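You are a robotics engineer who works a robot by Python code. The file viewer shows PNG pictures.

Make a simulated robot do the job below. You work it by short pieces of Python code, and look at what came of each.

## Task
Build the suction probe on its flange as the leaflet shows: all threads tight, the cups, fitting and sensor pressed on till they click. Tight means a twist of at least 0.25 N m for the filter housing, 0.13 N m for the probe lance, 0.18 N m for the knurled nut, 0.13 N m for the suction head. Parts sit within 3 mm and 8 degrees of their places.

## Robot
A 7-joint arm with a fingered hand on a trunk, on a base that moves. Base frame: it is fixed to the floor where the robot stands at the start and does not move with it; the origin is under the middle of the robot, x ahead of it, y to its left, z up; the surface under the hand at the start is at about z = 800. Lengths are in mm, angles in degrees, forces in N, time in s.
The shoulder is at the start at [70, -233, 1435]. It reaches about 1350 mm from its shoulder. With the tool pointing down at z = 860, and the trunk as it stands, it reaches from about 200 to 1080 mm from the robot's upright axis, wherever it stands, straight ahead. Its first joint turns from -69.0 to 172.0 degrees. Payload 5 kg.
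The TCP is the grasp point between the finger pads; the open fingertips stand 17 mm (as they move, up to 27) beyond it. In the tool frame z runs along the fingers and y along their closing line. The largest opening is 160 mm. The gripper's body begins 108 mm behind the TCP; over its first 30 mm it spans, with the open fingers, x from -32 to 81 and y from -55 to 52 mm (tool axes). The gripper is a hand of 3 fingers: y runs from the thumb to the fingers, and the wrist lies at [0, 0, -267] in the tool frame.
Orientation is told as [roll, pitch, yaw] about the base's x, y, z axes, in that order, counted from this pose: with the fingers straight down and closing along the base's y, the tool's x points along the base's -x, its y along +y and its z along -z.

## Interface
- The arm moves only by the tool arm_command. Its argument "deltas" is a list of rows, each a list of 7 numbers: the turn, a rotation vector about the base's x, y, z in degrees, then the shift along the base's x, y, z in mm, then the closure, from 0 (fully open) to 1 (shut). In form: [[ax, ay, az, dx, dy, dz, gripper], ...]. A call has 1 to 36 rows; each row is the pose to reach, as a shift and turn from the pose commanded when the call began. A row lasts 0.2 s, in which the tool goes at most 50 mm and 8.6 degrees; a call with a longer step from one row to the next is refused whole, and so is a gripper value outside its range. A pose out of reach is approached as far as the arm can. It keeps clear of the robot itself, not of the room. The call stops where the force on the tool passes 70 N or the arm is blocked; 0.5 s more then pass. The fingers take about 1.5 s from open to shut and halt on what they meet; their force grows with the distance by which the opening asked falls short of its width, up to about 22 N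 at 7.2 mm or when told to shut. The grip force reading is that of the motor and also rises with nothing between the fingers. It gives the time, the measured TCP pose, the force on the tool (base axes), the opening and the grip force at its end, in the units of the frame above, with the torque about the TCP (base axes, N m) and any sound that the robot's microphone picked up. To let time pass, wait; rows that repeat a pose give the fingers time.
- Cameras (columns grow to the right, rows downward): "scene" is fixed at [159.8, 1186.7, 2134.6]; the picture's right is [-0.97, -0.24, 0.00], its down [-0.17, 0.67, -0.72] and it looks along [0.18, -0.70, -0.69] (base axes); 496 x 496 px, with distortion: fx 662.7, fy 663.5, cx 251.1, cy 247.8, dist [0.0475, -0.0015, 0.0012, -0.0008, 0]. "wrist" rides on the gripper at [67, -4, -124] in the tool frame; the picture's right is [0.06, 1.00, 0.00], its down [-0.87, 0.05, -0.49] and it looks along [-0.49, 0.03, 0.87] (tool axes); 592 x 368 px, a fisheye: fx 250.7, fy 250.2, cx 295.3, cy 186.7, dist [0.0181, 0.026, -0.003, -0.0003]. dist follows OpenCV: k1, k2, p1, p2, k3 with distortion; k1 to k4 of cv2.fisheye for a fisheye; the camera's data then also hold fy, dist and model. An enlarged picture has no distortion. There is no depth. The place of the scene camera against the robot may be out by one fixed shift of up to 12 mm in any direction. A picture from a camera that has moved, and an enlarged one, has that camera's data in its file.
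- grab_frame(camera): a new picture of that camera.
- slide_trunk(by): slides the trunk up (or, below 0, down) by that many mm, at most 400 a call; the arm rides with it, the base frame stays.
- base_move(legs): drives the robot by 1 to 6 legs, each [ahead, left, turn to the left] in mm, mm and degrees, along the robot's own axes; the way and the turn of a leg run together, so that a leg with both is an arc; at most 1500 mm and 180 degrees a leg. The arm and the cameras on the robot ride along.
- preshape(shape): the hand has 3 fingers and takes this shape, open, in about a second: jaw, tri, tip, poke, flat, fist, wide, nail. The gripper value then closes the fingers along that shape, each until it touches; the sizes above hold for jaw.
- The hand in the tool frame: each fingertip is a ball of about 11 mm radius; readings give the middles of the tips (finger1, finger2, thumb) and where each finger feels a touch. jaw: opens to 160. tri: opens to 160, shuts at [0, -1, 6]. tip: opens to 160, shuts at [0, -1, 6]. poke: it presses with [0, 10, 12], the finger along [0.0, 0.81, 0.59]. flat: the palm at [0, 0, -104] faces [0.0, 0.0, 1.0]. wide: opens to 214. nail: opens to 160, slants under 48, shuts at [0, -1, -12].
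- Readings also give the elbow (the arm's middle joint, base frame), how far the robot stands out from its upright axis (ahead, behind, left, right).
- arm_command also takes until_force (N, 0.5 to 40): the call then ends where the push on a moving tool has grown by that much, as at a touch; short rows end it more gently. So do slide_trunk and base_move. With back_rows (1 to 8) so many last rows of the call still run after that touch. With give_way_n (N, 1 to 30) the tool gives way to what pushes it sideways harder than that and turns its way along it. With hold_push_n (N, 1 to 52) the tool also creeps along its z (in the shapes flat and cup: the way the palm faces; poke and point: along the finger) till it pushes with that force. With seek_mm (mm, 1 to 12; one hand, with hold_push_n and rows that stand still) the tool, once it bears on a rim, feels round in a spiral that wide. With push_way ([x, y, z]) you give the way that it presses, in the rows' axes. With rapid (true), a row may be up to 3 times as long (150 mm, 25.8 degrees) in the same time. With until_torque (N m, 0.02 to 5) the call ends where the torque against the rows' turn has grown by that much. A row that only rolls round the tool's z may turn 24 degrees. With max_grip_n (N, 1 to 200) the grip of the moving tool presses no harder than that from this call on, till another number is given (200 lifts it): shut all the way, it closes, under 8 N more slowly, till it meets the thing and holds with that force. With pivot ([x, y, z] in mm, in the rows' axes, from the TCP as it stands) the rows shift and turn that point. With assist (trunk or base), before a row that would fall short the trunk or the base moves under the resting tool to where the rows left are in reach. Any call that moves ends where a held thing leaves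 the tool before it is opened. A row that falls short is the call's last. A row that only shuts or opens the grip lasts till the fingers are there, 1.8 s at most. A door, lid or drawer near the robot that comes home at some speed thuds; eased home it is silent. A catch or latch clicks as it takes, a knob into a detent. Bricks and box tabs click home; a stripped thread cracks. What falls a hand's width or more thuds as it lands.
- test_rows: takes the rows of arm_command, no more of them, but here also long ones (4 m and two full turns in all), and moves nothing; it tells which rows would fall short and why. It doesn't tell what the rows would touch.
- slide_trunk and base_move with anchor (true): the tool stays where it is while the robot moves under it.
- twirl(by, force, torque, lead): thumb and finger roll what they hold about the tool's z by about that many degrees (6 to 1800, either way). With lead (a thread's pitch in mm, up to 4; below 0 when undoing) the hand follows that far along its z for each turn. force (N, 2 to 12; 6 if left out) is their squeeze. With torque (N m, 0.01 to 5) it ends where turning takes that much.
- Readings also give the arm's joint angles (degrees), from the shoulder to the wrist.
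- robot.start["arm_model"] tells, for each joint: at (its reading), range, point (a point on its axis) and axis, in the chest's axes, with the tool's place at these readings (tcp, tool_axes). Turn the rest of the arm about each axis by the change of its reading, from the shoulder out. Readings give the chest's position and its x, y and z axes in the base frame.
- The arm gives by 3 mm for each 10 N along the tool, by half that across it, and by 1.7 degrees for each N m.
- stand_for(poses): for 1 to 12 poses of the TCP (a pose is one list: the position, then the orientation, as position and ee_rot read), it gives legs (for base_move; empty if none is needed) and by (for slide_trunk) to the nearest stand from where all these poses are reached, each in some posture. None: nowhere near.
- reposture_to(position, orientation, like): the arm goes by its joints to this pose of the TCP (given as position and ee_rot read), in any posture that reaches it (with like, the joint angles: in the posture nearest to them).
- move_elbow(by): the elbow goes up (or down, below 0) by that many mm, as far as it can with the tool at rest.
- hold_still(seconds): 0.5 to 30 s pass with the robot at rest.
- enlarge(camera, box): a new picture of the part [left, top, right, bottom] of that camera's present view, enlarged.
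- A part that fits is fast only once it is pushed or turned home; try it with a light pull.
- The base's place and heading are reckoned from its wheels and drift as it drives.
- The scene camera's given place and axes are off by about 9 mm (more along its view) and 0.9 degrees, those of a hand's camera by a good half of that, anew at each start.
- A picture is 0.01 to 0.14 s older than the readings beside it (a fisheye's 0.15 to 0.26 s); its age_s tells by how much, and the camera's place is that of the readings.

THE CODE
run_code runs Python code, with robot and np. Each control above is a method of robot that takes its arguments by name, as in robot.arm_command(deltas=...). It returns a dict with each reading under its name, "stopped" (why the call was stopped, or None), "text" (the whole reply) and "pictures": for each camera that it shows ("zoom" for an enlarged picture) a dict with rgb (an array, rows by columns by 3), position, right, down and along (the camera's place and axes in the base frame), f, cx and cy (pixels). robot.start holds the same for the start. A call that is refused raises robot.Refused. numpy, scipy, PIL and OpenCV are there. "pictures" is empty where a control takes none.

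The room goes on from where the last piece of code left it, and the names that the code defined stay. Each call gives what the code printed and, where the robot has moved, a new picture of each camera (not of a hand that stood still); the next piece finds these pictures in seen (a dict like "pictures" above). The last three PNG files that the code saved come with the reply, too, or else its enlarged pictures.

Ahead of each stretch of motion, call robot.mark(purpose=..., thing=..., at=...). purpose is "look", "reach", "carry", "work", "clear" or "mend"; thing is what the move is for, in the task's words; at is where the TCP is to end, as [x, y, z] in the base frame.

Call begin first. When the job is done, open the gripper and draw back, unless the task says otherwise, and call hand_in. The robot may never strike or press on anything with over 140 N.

Request:
begin()

```text
The code runs in /workdir/runs/start0.
time: 0.0
position: [633.3, 283.4, 1142.1]
ee_rot: [0.0, 0.1, 0.0]
wrist_force: [-0.5, -0.1, 0.4]
ft_torque: [0.03, 0.01, 0.0]
grip_width: 159.8
grasp_force: 0.0
shape: jaw
fingertips: [[14.0, 89.9, 6.8], [-14.4, 89.4, 6.6], [-0.7, -92.1, 5.0]]
joint angles: [105.8, -6.0, -99.9, 92.4, -77.8, 15.0, 98.7]
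elbow: [603.1, -137.9, 1578.2]
trunk travel left (down, up): [-825.0, 115.0]
robot x, y, heading: [-2.9, -5.0, -0.1]
stands out: [692.0, 280.0, 386.0, 310.0]
chest position: [7.4, -0.1, 1435.3]
chest axes: [[1.0, 0.0, -0.0048], [0.0, 1.0, 0.0005], [0.0048, -0.0005, 1.0]]
at 0 s; pictures: scene, wrist
```

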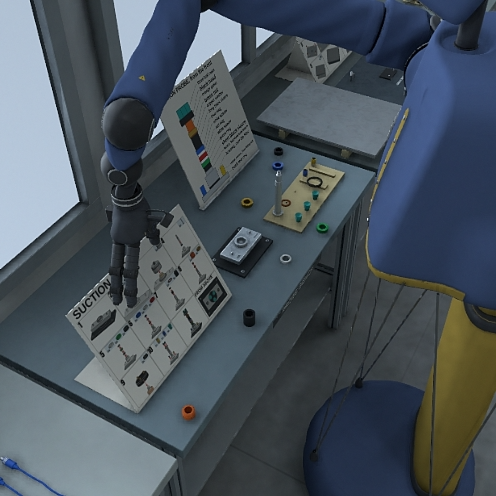

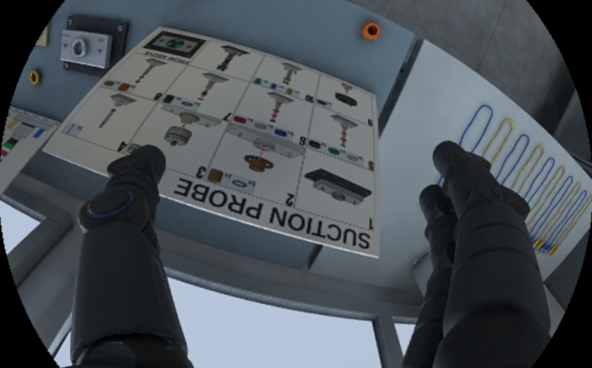

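```python
from PIL import Image
import cv2, json
print(robot.start.keys())
for k,v in robot.start.items():
    if k not in('pictures','text'): print(k,v)
for c,p in robot.start['pictures'].items():
    print(c,{k:v for k,v in p.items() if k!='rgb'})
def sv(p,name):
    Image.fromarray(np.asarray(p['rgb']).astype(np.uint8)).save(name)
def zoom(cam,box,name=None):
    r=robot.enlarge(camera=cam,box=box)
    p=r['pictures']['zoom']
    if name: sv(p,name)
    return p
z1=zoom('scene',[150,40,280,220],'z1.png')
z2=zoom('scene',[60,195,245,420],'z2.png')
z3=zoom('scene',[205,135,355,285],'z3.png')
print(z1['rgb'].shape, {k:v for k,v in z1.items() if k!='rgb'})
```

```text
dict_keys(['stopped', 'text', 'time', 'position', 'ee_rot', 'wrist_force', 'ft_torque', 'grip_width', 'grasp_force', 'shape', 'fingertips', 'joint angles', 'elbow', 'trunk travel left (down, up)', 'robot x, y, heading', 'stands out', 'chest position', 'chest axes', 'pictures', 'arm_model'])
stopped None
time 0.0
position [633.3, 283.4, 1142.1]
ee_rot [0.0, 0.1, 0.0]
wrist_force [-0.5, -0.1, 0.4]
ft_torque [0.03, 0.01, 0.0]
grip_width 159.8
grasp_force 0.0
shape jaw
fingertips [[14.0, 89.9, 6.8], [-14.4, 89.4, 6.6], [-0.7, -92.1, 5.0]]
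joint angles [105.8, -6.0, -99.9, 92.4, -77.8, 15.0, 98.7]
elbow [603.1, -137.9, 1578.2]
trunk travel left (down, up) [-825.0, 115.0]
robot x, y, heading [-2.9, -5.0, -0.1]
stands out [692.0, 280.0, 386.0, 310.0]
chest position [7.4, -0.1, 1435.3]
chest axes [[1.0, 0.0, -0.0048], [0.0, 1.0, 0.0005], [0.0048, -0.0005, 1.0]]
arm_model {'at': [105.83, -5.96, -99.89, 92.44, -77.8, 15.03, 98.65], 'range': [[-66.0, 170.0], [-23.0, 147.0], [-147.0, 147.0], [2.0, 144.0], [-84.0, 84.0], [-115.0, 115.0], [-172.0, 172.0]], 'point': [[63.1, -144.6, 0.9], [63.1, -232.5, 1.0], [224.1, -215.0, 47.4], [597.9, -137.2, 148.6], [595.0, 281.6, 71.5], [620.0, 285.2, -19.3], [620.4, 285.2, -74.3]], 'axis': [[0.0, -1.0, 0.0005], [0.2774, -0.0005, -0.9608], [0.9556, 0.104, 0.2758], [-0.2904, 0.1713, 0.9414], [0.9525, 0.1456, 0.2673], [-0.1506, 0.9886, -0.0019], [0.0085, -0.0006, -1.0]], 'slides': [False, False, False, False, False, False, False], 'tcp': [622.2, 285.1, -286.0], 'tool_axes': [[-1.0, -0.0001, -0.0085], [-0.0001, 1.0, -0.0006], [0.0085, -0.0006, -1.0]]}
scene {'position': array([ 159.8, 1186.7, 2134.6]), 'right': array([-0.9698, -0.2438,  0.    ]), 'down': array([-0.1687,  0.6713, -0.7217]), 'along': array([ 0.1759, -0.6999, -0.6922]), 'f': 662.7, 'cx': 251.1, 'cy': 247.8, 'fy': 663.5, 'dist': array([ 0.0475, -0.0015,  0.0012, -0.0008,  0.    ]), 'model': 'radial', 'age_s': 0.072}
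wrist {'position': array([ 567.3,  279.4, 1266.6]), 'right': array([-0.0628,  0.998 ,  0.0014]), 'down': array([0.8701, 0.0541, 0.4898]), 'along': array([ 0.4887,  0.032 , -0.8718]), 'f': 250.7, 'cx': 295.3, 'cy': 186.7, 'fy': 250.2, 'dist': array([ 0.0181,  0.026 , -0.003 , -0.0003]), 'model': 'fisheye', 'age_s': 0.249}
(496, 496, 3) {'position': array([ 159.8, 1186.7, 2134.6]), 'right': array([-0.9698, -0.2438,  0.    ]), 'down': array([-0.1687,  0.6713, -0.7217]), 'along': array([ 0.1759, -0.6999, -0.6922]), 'f': 1835.8, 'cx': 347.8, 'cy': 572.8, 'age_s': 0.072}
at 0 s; pictures: z1.png, z2.png, z3.png
```

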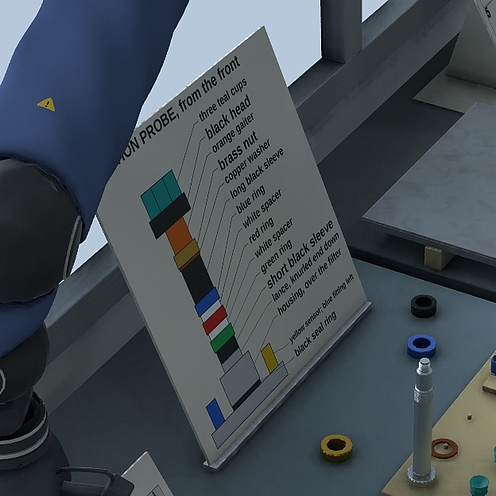

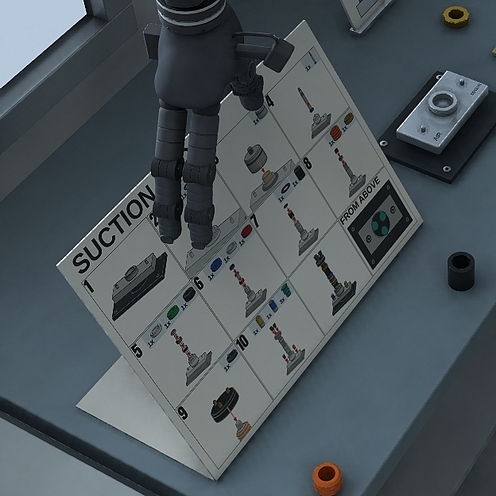

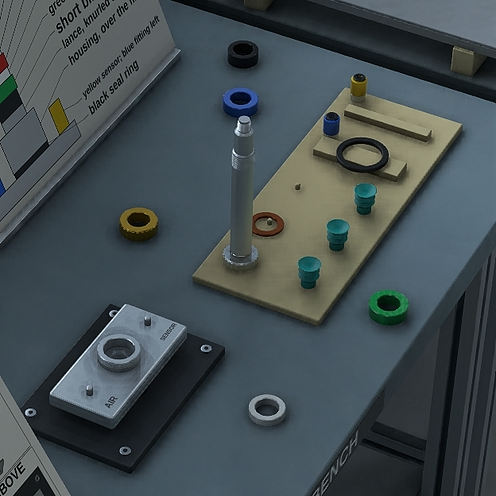

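```python
z1=zoom('scene',[170,50,260,140],'z1.png')
z2=zoom('scene',[175,115,265,205],'z2.png')
z3=zoom('wrist',[30,0,400,270],'z3.png')
print(z3['rgb'].shape)
```

```text
(592, 592, 3)
at 0 s; pictures: z1.png, z2.png, z3.png
```

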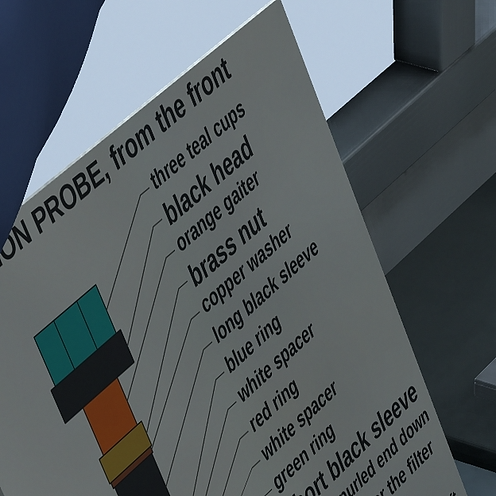

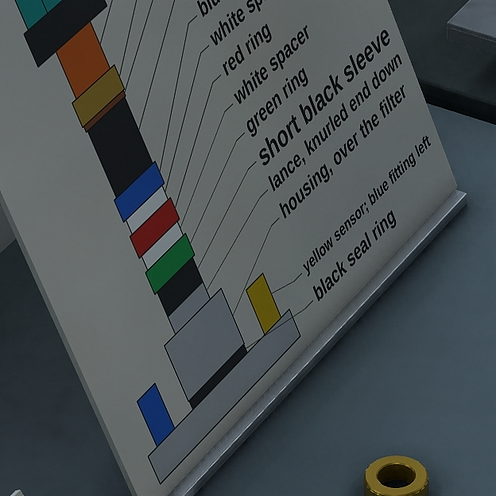

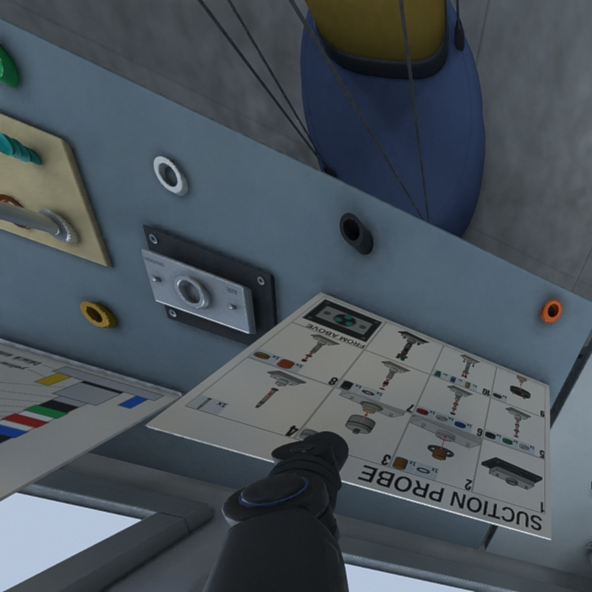

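```python
def zoomr(cam,box,name,rot=True):
    p=zoom(cam,box)
    im=np.asarray(p['rgb']).astype(np.uint8)
    if rot: im=im[::-1,::-1]
    Image.fromarray(im).resize((1000,1000),Image.LANCZOS).save(name)
    return p
a=zoomr('wrist',[215,105,385,275],'z1.png')
a=zoomr('wrist',[50,60,240,230],'z2.png')
a=zoomr('wrist',[240,45,385,175],'z3.png')
```

```text
at 0 s; pictures: z1.png, z2.png, z3.png
```

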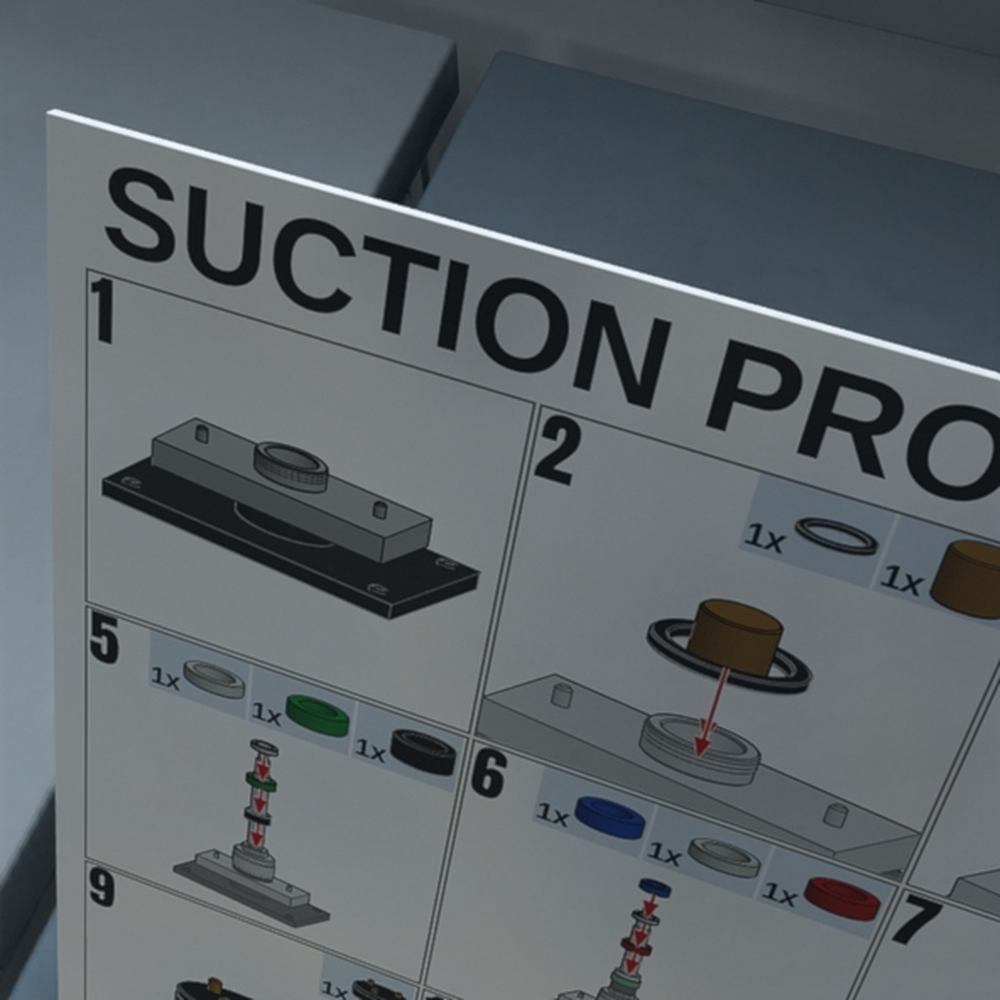

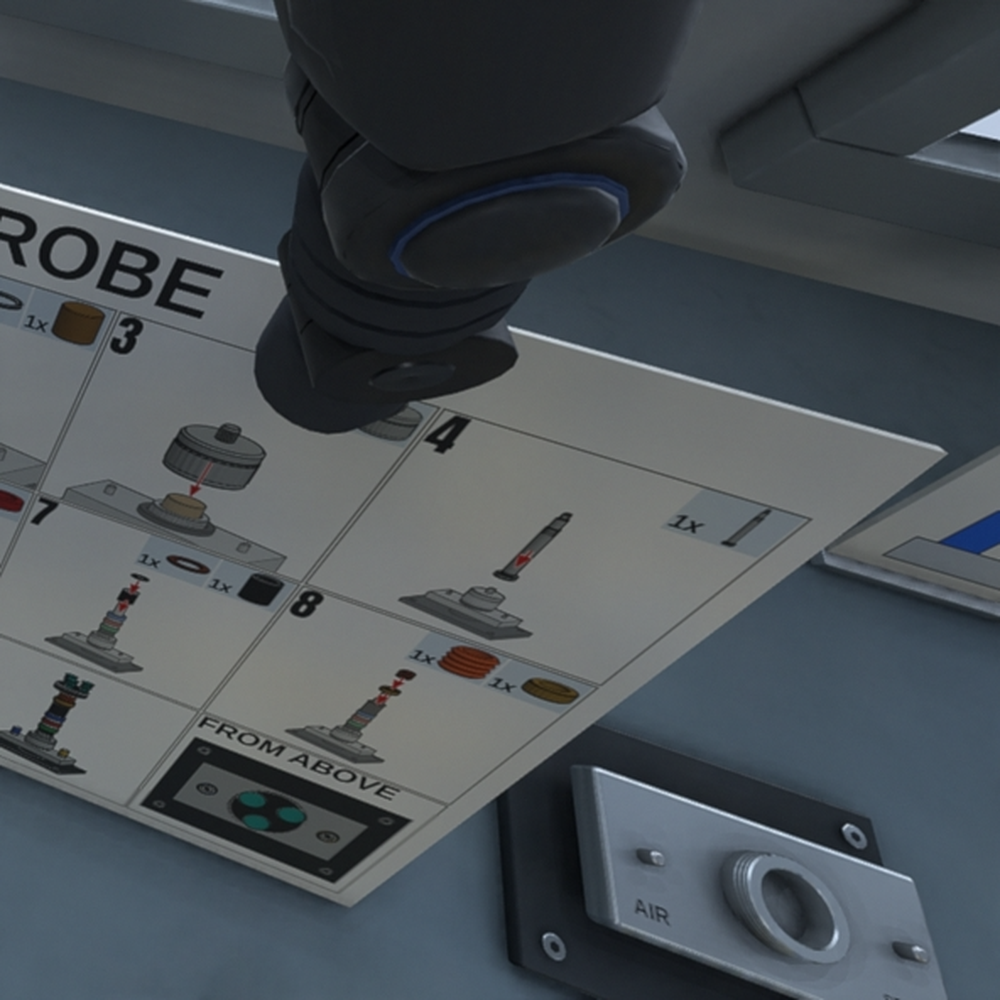

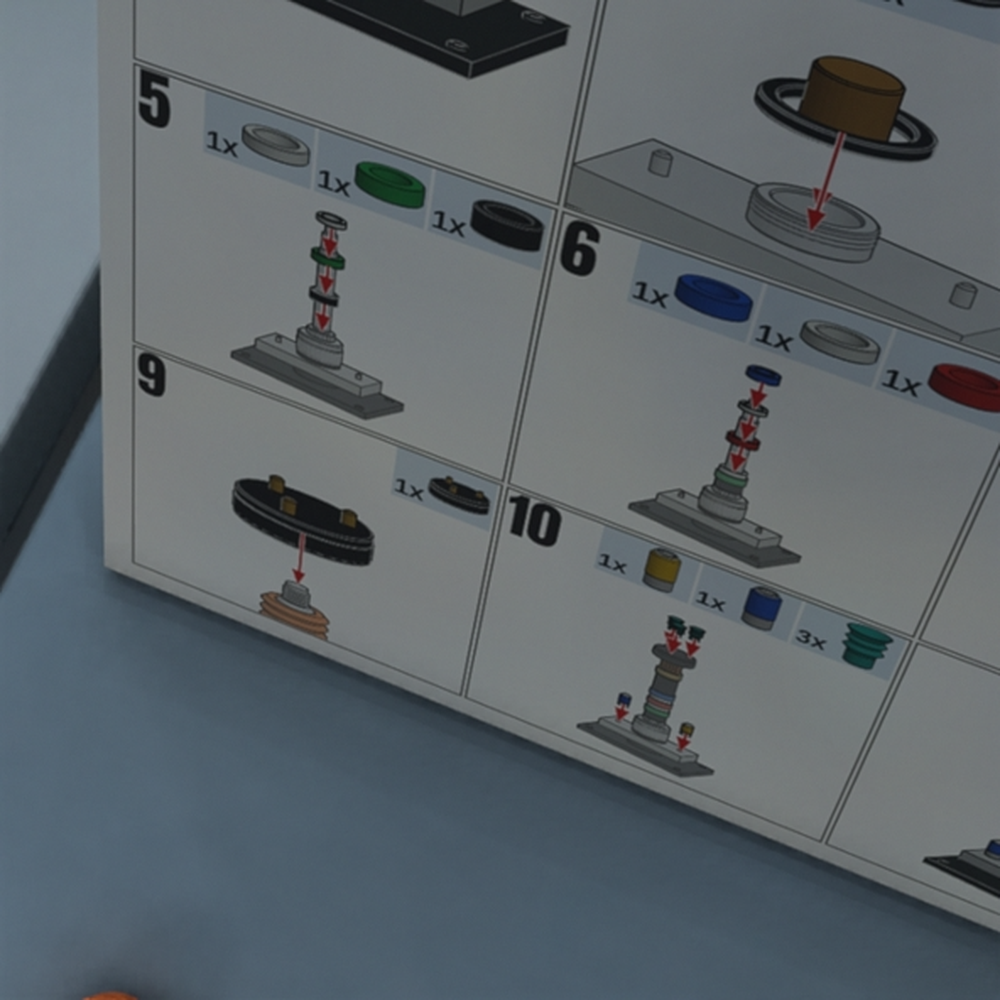

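```python
def zs(cam,box,name,size=1000,rot=False,gain=1.4):
    p=zoom(cam,box)
    im=np.asarray(p['rgb']).astype(np.float32)
    im=np.clip(255*(im/255)**(1/gain),0,255).astype(np.uint8)
    if rot: im=im[::-1,::-1]
    Image.fromarray(im).resize((size,size),Image.LANCZOS).save(name)
    return p
a=zs('scene',[250,10,420,180],'z1.png')
a=zs('scene',[0,250,246,496],'z2.png')
a=zs('scene',[0,0,496,496],'z3.png')
```

```text
at 0 s; pictures: z1.png, z2.png, z3.png
```

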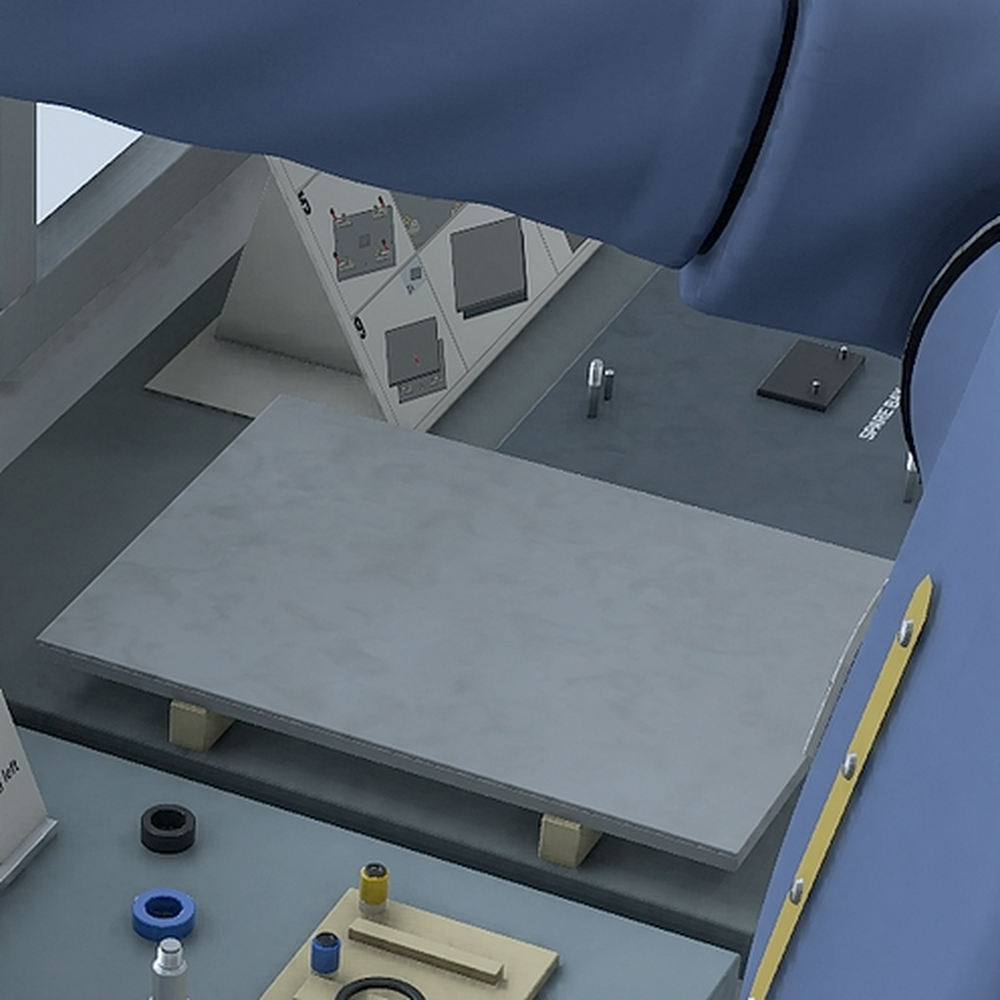

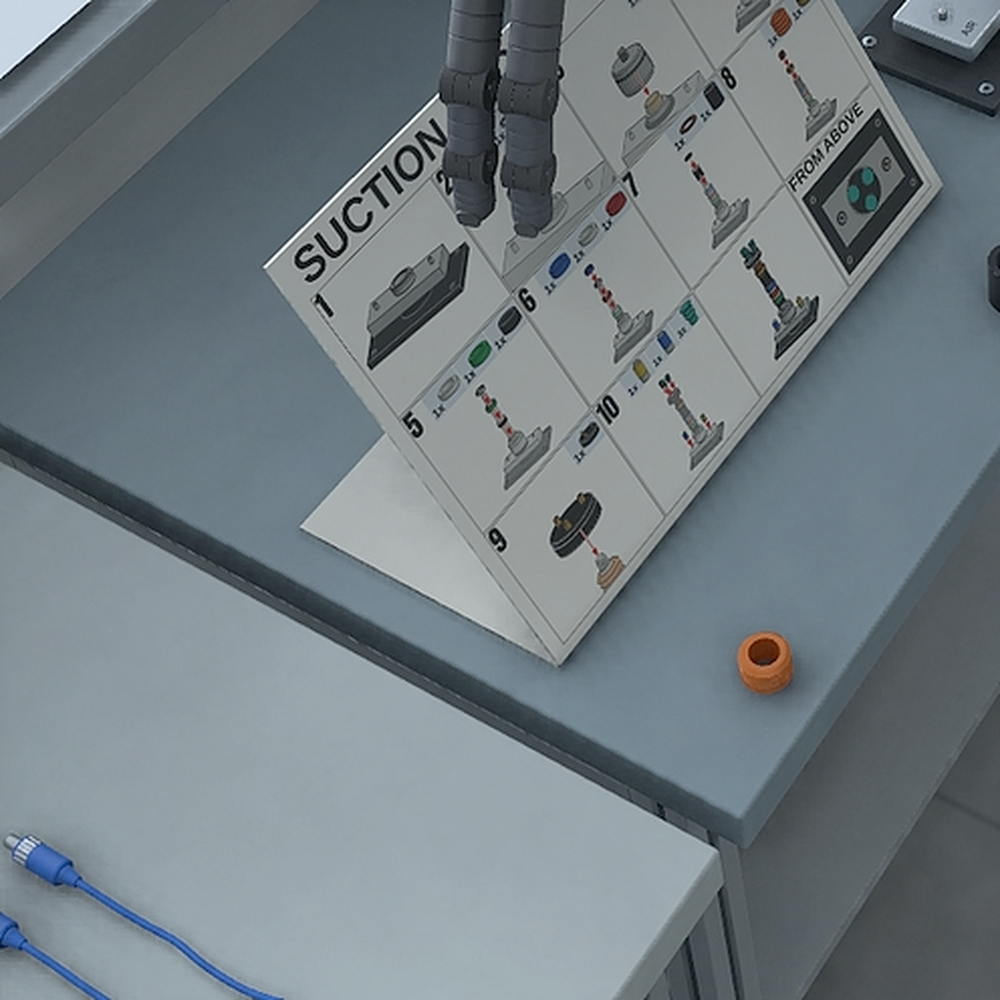

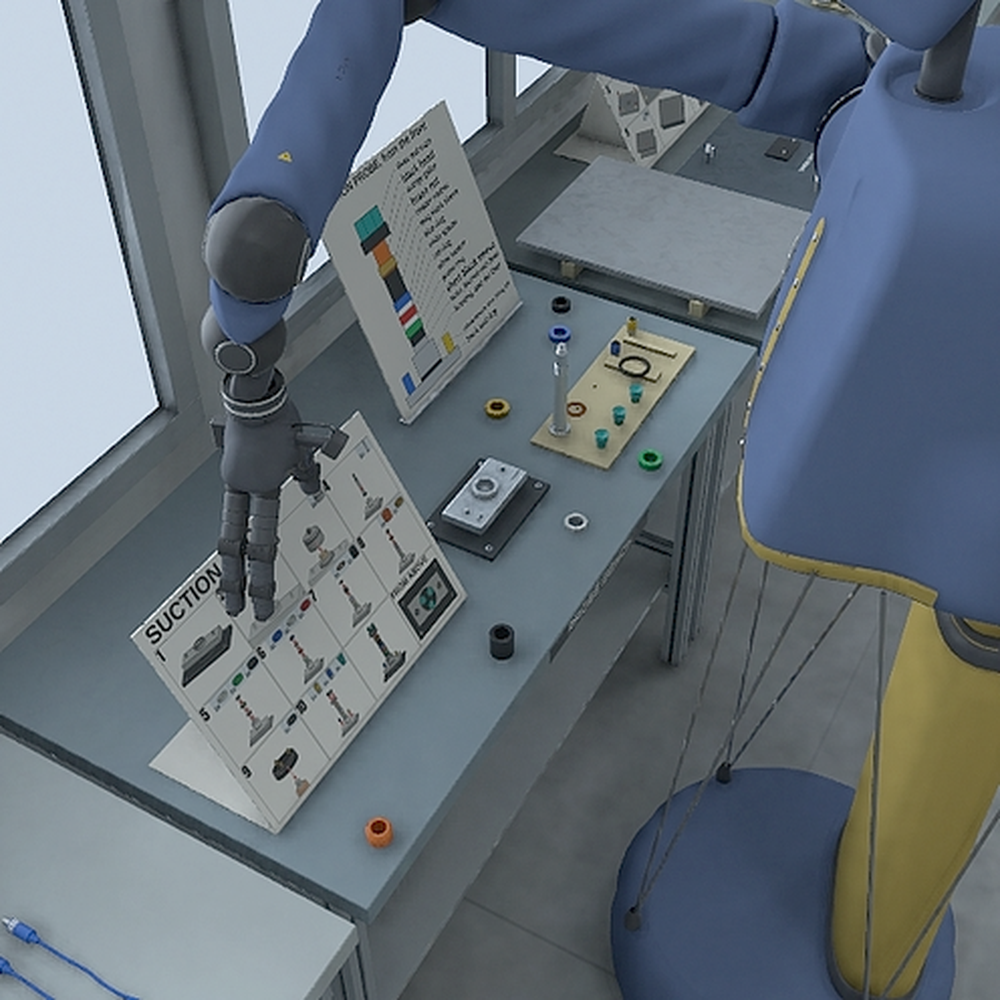

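```python
a=zs('wrist',[0,0,200,200],'z1.png',rot=True)
a=zs('wrist',[0,130,240,368],'z2.png',rot=True)
a=zs('wrist',[330,0,592,300],'z3.png',rot=True)
```

```text
at 0 s; pictures: z1.png, z2.png, z3.png
```

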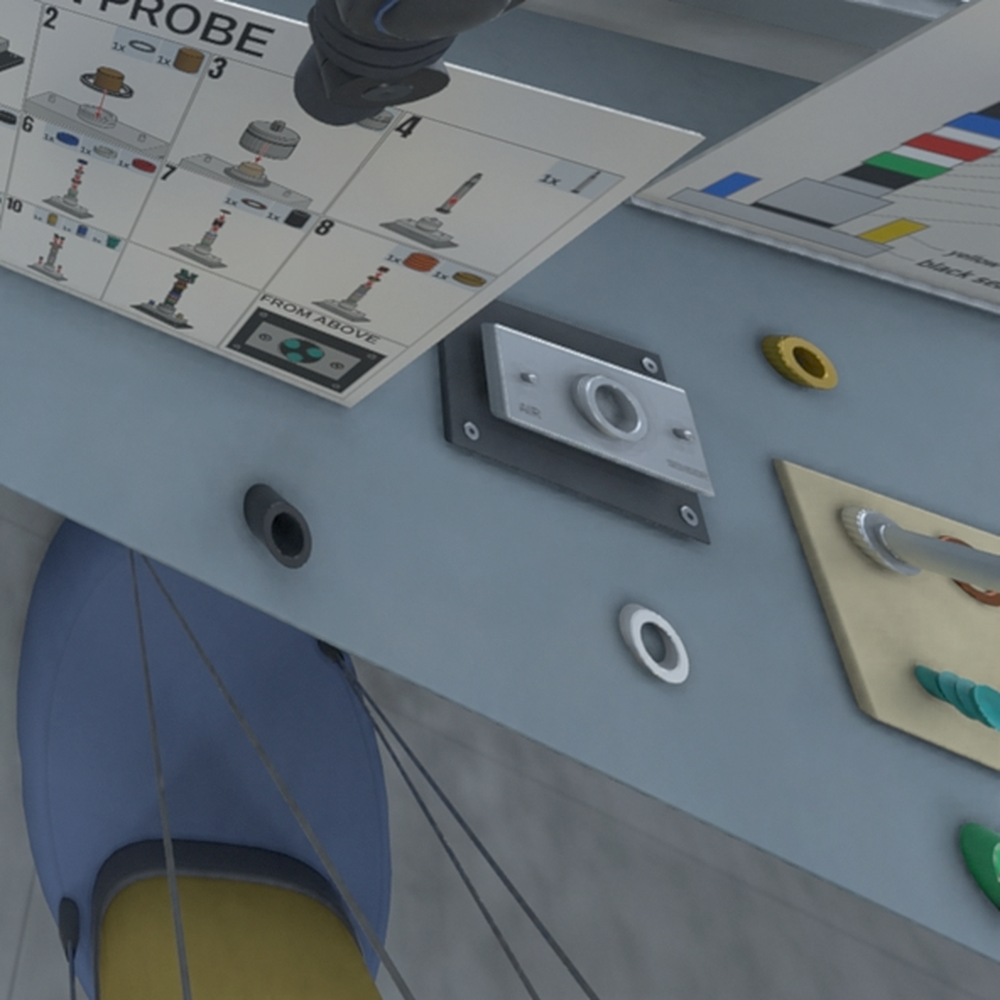

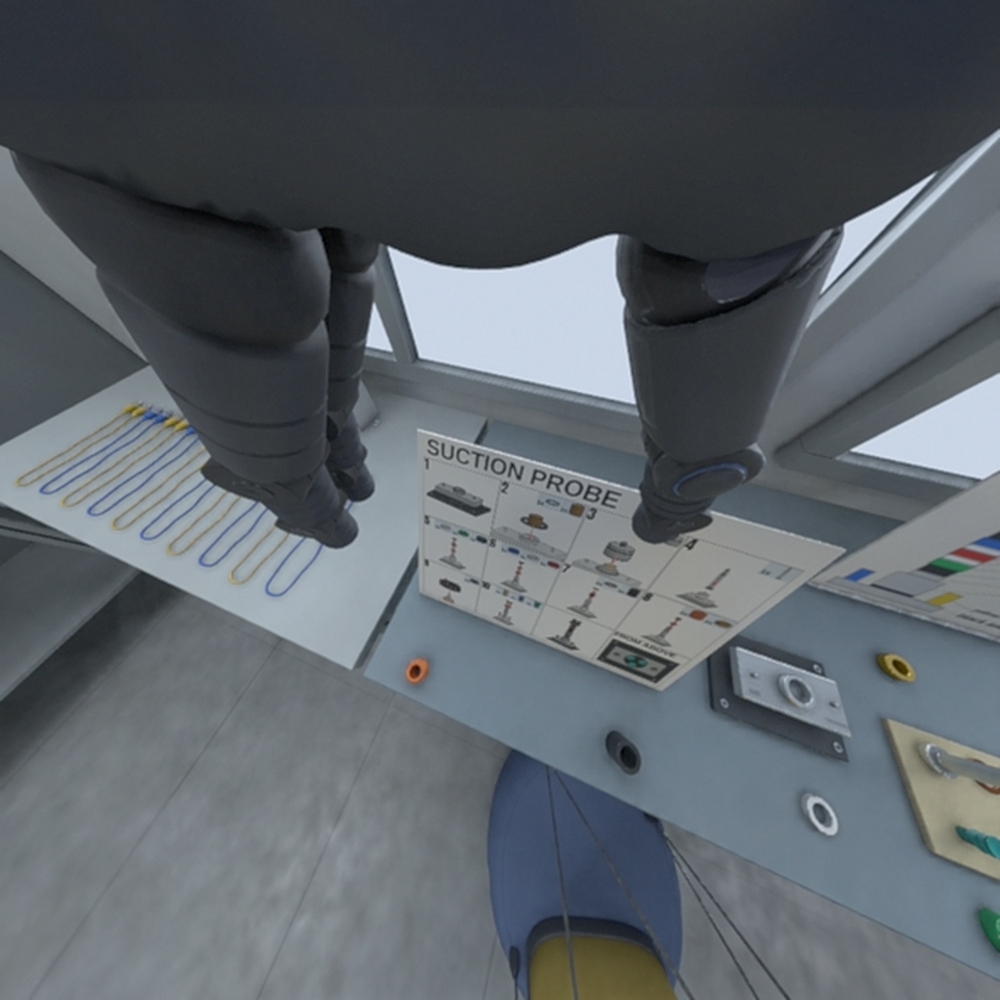

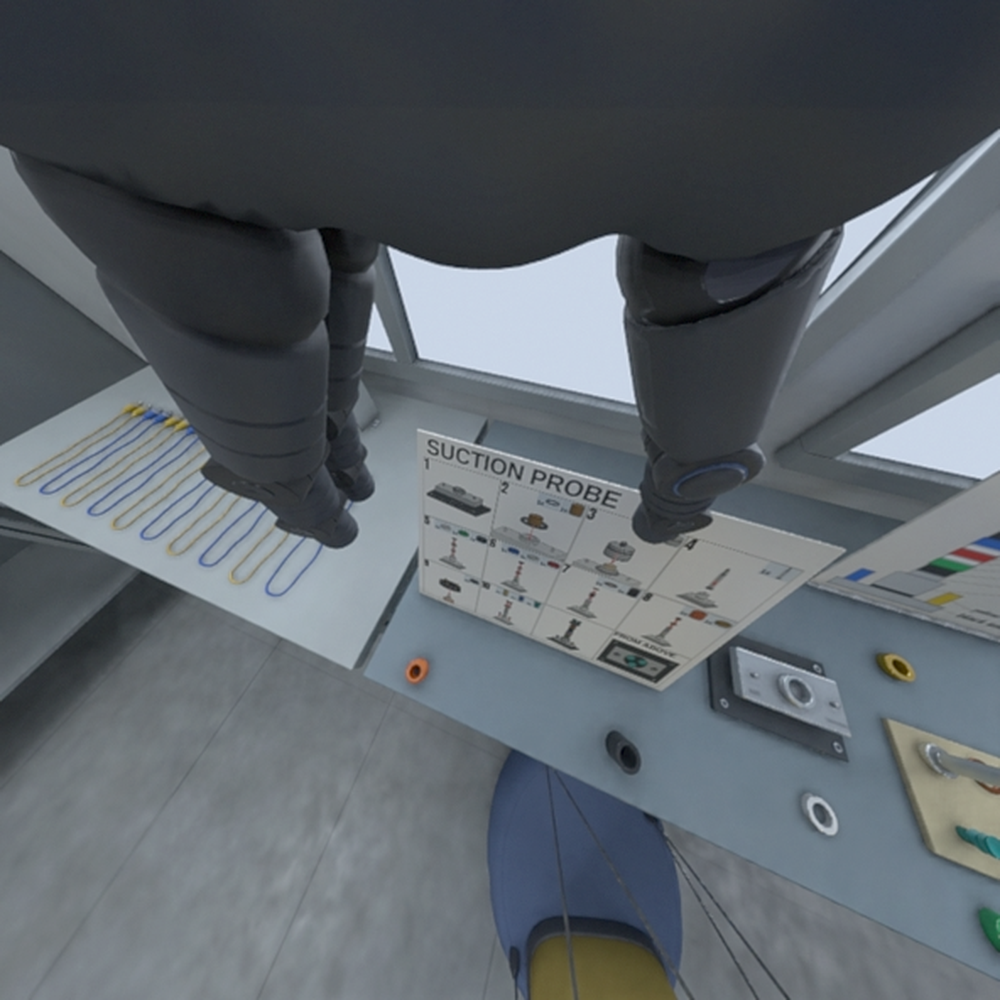

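```python
def ray(p,u,v):
    m=p.get('model')
    f=p['f']; fy=p.get('fy',f)
    K=np.array([[f,0,p['cx']],[0,fy,p['cy']],[0,0,1.]])
    if m=='radial':
        q=cv2.undistortPoints(np.array([[[u,v]]],float),K,np.array(p['dist'],float))[0,0]
        d=np.array([q[0],q[1],1.])
    elif m=='fisheye':
        x=(u-p['cx'])/f; y=(v-p['cy'])/fy
        td=np.hypot(x,y); t=td; k=p['dist']
        for _ in range(30):
            t=td/(1+k[0]*t**2+k[1]*t**4+k[2]*t**6+k[3]*t**8)
        s=np.sin(t)/max(td,1e-9)
        d=np.array([x*s,y*s,np.cos(t)])
    else:
        d=np.array([(u-p['cx'])/f,(v-p['cy'])/fy,1.])
    w=d[0]*np.array(p['right'])+d[1]*np.array(p['down'])+d[2]*np.array(p['along'])
    return np.array(p['position'],float), w/np.linalg.norm(w)
def onz(p,u,v,z):
    o,d=ray(p,u,v); return o+d*(z-o[2])/d[2]
def proj(p,X):
    X=np.array(X,float)-np.array(p['position'])
    c=np.array([X@np.array(p['right']),X@np.array(p['down']),X@np.array(p['along'])])
    f=p['f']; fy=p.get('fy',f); m=p.get('model')
    if m=='fisheye':
        r=np.hypot(c[0],c[1]); t=np.arctan2(r,c[2]); k=p['dist']
        td=t*(1+k[0]*t**2+k[1]*t**4+k[2]*t**6+k[3]*t**8)
        return np.array([p['cx']+f*td*c[0]/r,p['cy']+fy*td*c[1]/r])
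    x,y=c[0]/c[2],c[1]/c[2]
    if m=='radial':
        k1,k2,p1,p2,k3=p['dist']; r2=x*x+y*y; s=1+k1*r2+k2*r2*r2+k3*r2**3
        x,y=x*s+2*p1*x*y+p2*(r2+2*x*x), y*s+p1*(r2+2*y*y)+2*p2*x*y
    return np.array([p['cx']+f*x,p['cy']+fy*y])
def tri(obs):
    A=np.zeros((3,3));b=np.zeros(3)
    for p,u,v in obs:
        o,d=ray(p,u,v); M=np.eye(3)-np.outer(d,d); A+=M;b+=M@o
    X=np.linalg.solve(A,b)
    return X,[np.round(proj(p,X)-[u,v],1) for p,u,v in obs]
np.set_printoptions(precision=2,suppress=True,linewidth=160)
S0=robot.start['pictures']['scene'];W0=robot.start['pictures']['wrist']
for n,(u,v) in dict(gaiter=(188,413),longsleeve=(249,321),white=(286,259),green=(322,229),nut=(247,203),blue=(277,167),short=(278,153),lance=(278,213),flange=(240,247),leafL=(138,412),leafR=(232,296),leaf2L=(202,210),leaf2R=(259,151),cornerFL=(183,450),cornerFR=(375,174),washer=(286,203),ring=(314,183),sensor=(313,165),fit=(305,176)).items():
    print(n,onz(S0,u,v,800))
print(tri([(S0,188,411),(W0,371,31)]))
a=zs('scene',[170,260,400,490],'z1.png',gain=2)
a=zs('scene',[100,60,280,280],'z2.png',gain=1.8)
```

```text
gaiter [506.04 404.74 800.  ]
longsleeve [437.13 105.62 800.  ]
white [ 390.92 -142.28  800.  ]
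green [ 312.68 -293.44  800.  ]
nut [ 560.69 -355.83  800.  ]
blue [ 509.92 -560.47  800.  ]
short [ 523.7  -638.43  800.  ]
lance [ 456.32 -332.82  800.  ]
flange [ 531.12 -158.13  800.  ]
leafL [618.54 429.8  800.  ]
leafR [503.19  32.15 800.  ]
leaf2L [ 687.26 -289.31  800.  ]
leaf2R [ 589.38 -633.9   800.  ]
cornerFL [487.76 495.54 800.  ]
cornerFR [ 189.44 -601.42  800.  ]
washer [ 442.33 -385.59  800.  ]
ring [ 375.22 -506.04  800.  ]
sensor [ 395.62 -600.5   800.  ]
fit [ 410.36 -535.21  800.  ]
(array([504.53, 407.26, 812.65]), [array([-0.,  0.]), array([-0. , -0.1])])
at 0 s; pictures: z1.png, z2.png
```

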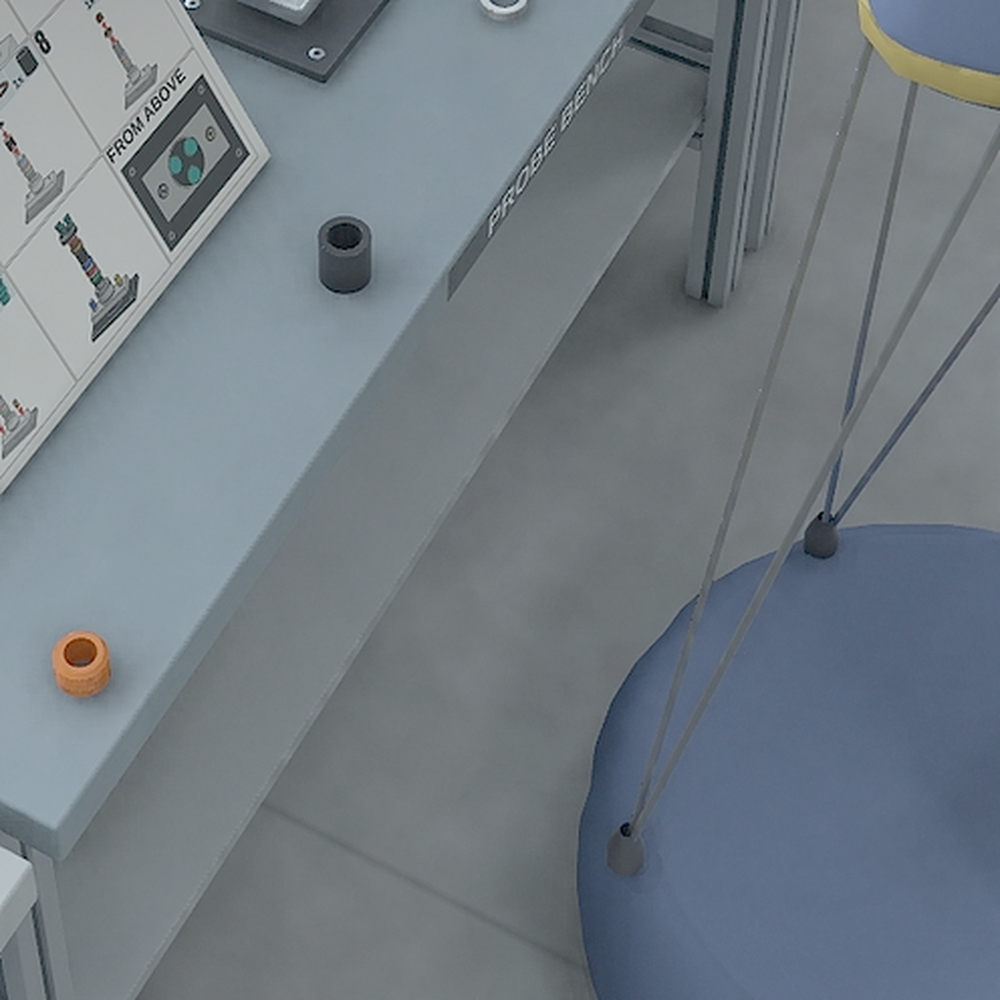

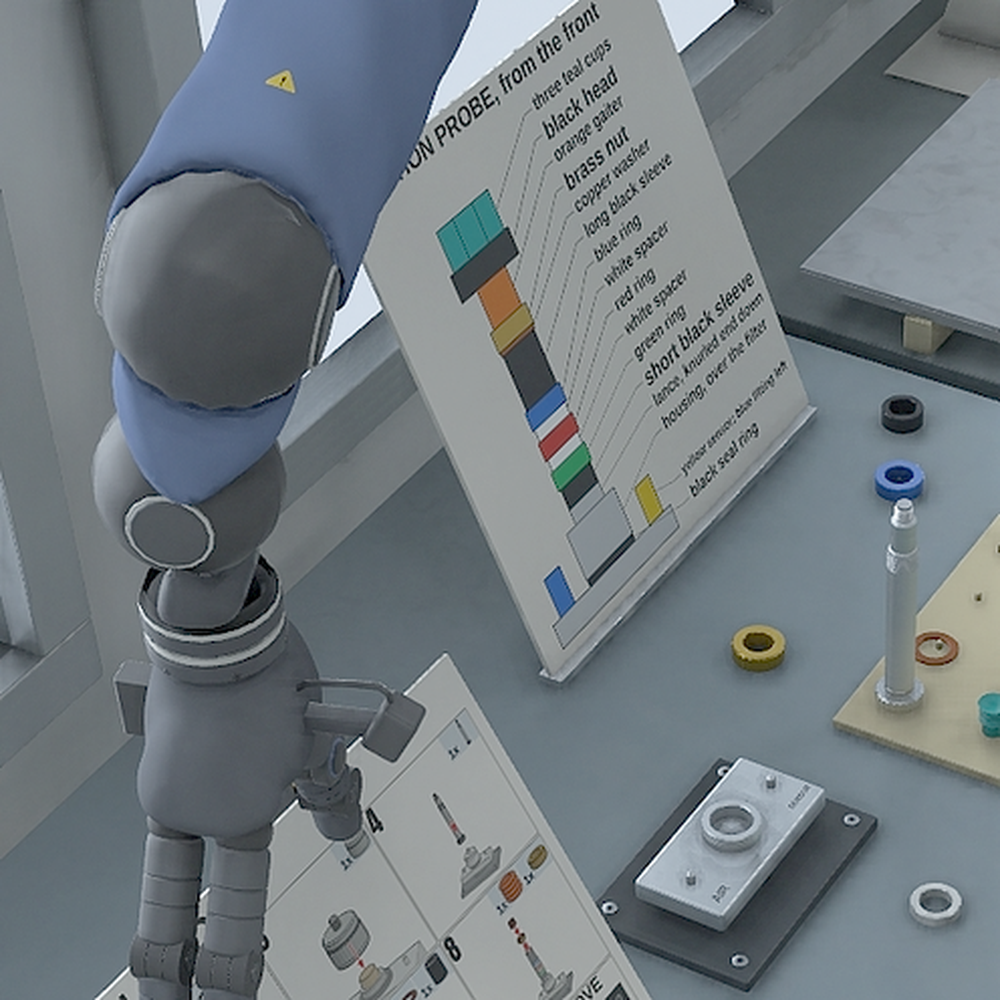

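```python
print('leaf top L',tri([(S0,65,315),(W0,380,256)]))
print('leaf top R',tri([(S0,177.5,204),(W0,43,150)]))
print('leaf bot L',tri([(S0,138,412),(W0,376,95)]))
print('leaf bot R',tri([(S0,232,296),(W0,161,26)]))
t1=zs('scene',[262,150,348,236],'z1.png',gain=1.3)
t2=zs('scene',[205,205,295,295],'z2.png',gain=1.3)
t3=zs('wrist',[40,10,130,100],'z3.png',gain=1.3,rot=True)
```

```text
leaf top L (array([ 766.03,  393.41, 1062.22]), [array([-1.1, -1.1]), array([ 0.8, -2.6])])
leaf top R (array([ 631.75,   39.72, 1104.24]), [array([-0.3, -0.2]), array([ 0.2, -0.9])])
leaf bot L (array([618.36, 433.47, 806.03]), [array([-0.8, -0. ]), array([-0.1, -1. ])])
leaf bot R (array([502.48,  26.69, 797.55]), [array([ 0.8, -0.8]), array([1.3, 0.8])])
at 0 s; pictures: z1.png, z2.png, z3.png
```

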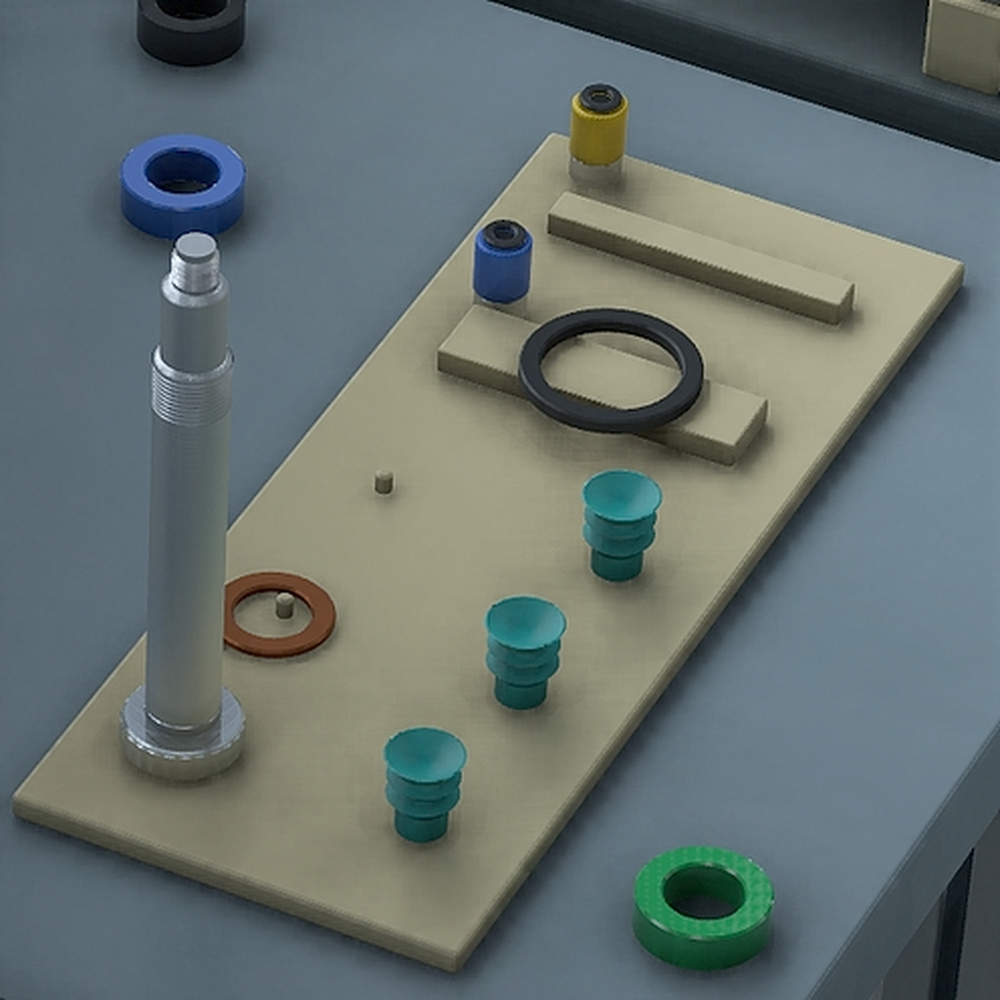

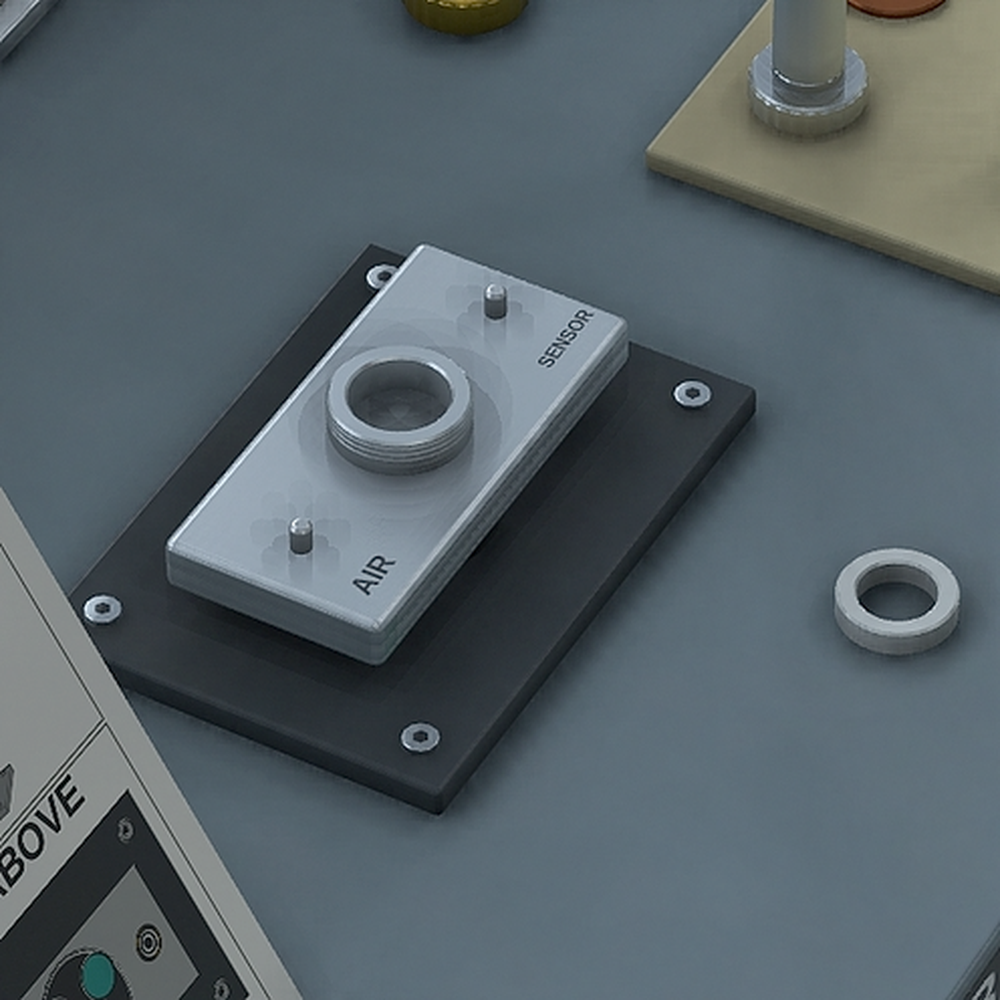

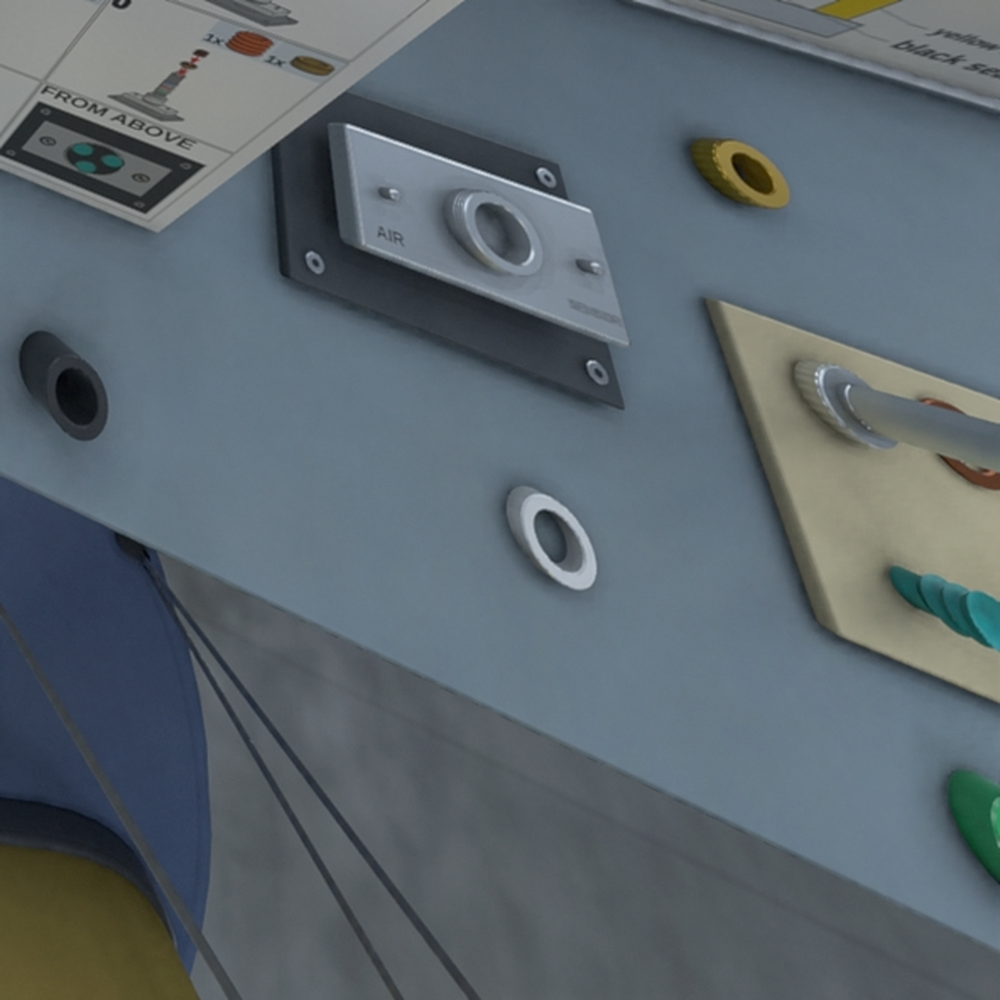

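```python
def projN(p,X):
    X=np.asarray(X,float)-np.array(p['position'])
    c=np.stack([X@np.array(p['right']),X@np.array(p['down']),X@np.array(p['along'])],-1)
    f=p['f']; fy=p.get('fy',f); m=p.get('model')
    if m=='fisheye':
        r=np.hypot(c[...,0],c[...,1])+1e-9; t=np.arctan2(r,c[...,2]); k=p['dist']
        td=t*(1+k[0]*t**2+k[1]*t**4+k[2]*t**6+k[3]*t**8)
        return np.stack([p['cx']+f*td*c[...,0]/r,p['cy']+fy*td*c[...,1]/r],-1)
    zz=np.where(c[...,2]>1,c[...,2],1e-6)
    x,y=c[...,0]/zz,c[...,1]/zz
    if m=='radial':
        k1,k2,p1,p2,k3=p['dist']; r2=x*x+y*y; s=1+k1*r2+k2*r2*r2+k3*r2**3
        x,y=x*s+2*p1*x*y+p2*(r2+2*x*x), y*s+p1*(r2+2*y*y)+2*p2*x*y
    return np.stack([p['cx']+f*x,p['cy']+fy*y],-1)
def topmap(p,x0,x1,y0,y1,z,s):
    xs=np.arange(x1,x0,-s); ys=np.arange(y1,y0,-s)
    G=np.stack(np.meshgrid(xs,ys,indexing='ij')+[np.full((len(xs),len(ys)),z)],-1) if isinstance(np.meshgrid(xs,ys),list) else np.stack(list(np.meshgrid(xs,ys,indexing='ij'))+[np.full((len(xs),len(ys)),z)],-1)
    uv=projN(p,G).astype(np.float32)
    return cv2.remap(np.asarray(p['rgb']).astype(np.uint8),uv[...,0],uv[...,1],cv2.INTER_CUBIC)
wide=zoom('wrist',[0,0,592,368])
print({k:v for k,v in wide.items() if k!='rgb'})
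m1=topmap(S0,100,1200,-900,600,800,1.5); m2=topmap(wide,100,1200,-900,600,800,1.5)
Image.fromarray(np.vstack([m1,m2])).save('z1.png')
a=zs('scene',[330,0,496,166],'z2.png',gain=1.8)
```

```text
{'position': array([ 567.3,  279.4, 1266.6]), 'right': array([-0.06,  1.  ,  0.  ]), 'down': array([0.87, 0.05, 0.49]), 'along': array([ 0.49,  0.03, -0.87]), 'f': 138.0, 'cx': 295.8, 'cy': 295.8, 'age_s': 0.249}
at 0 s; pictures: z1.png, z2.png
```

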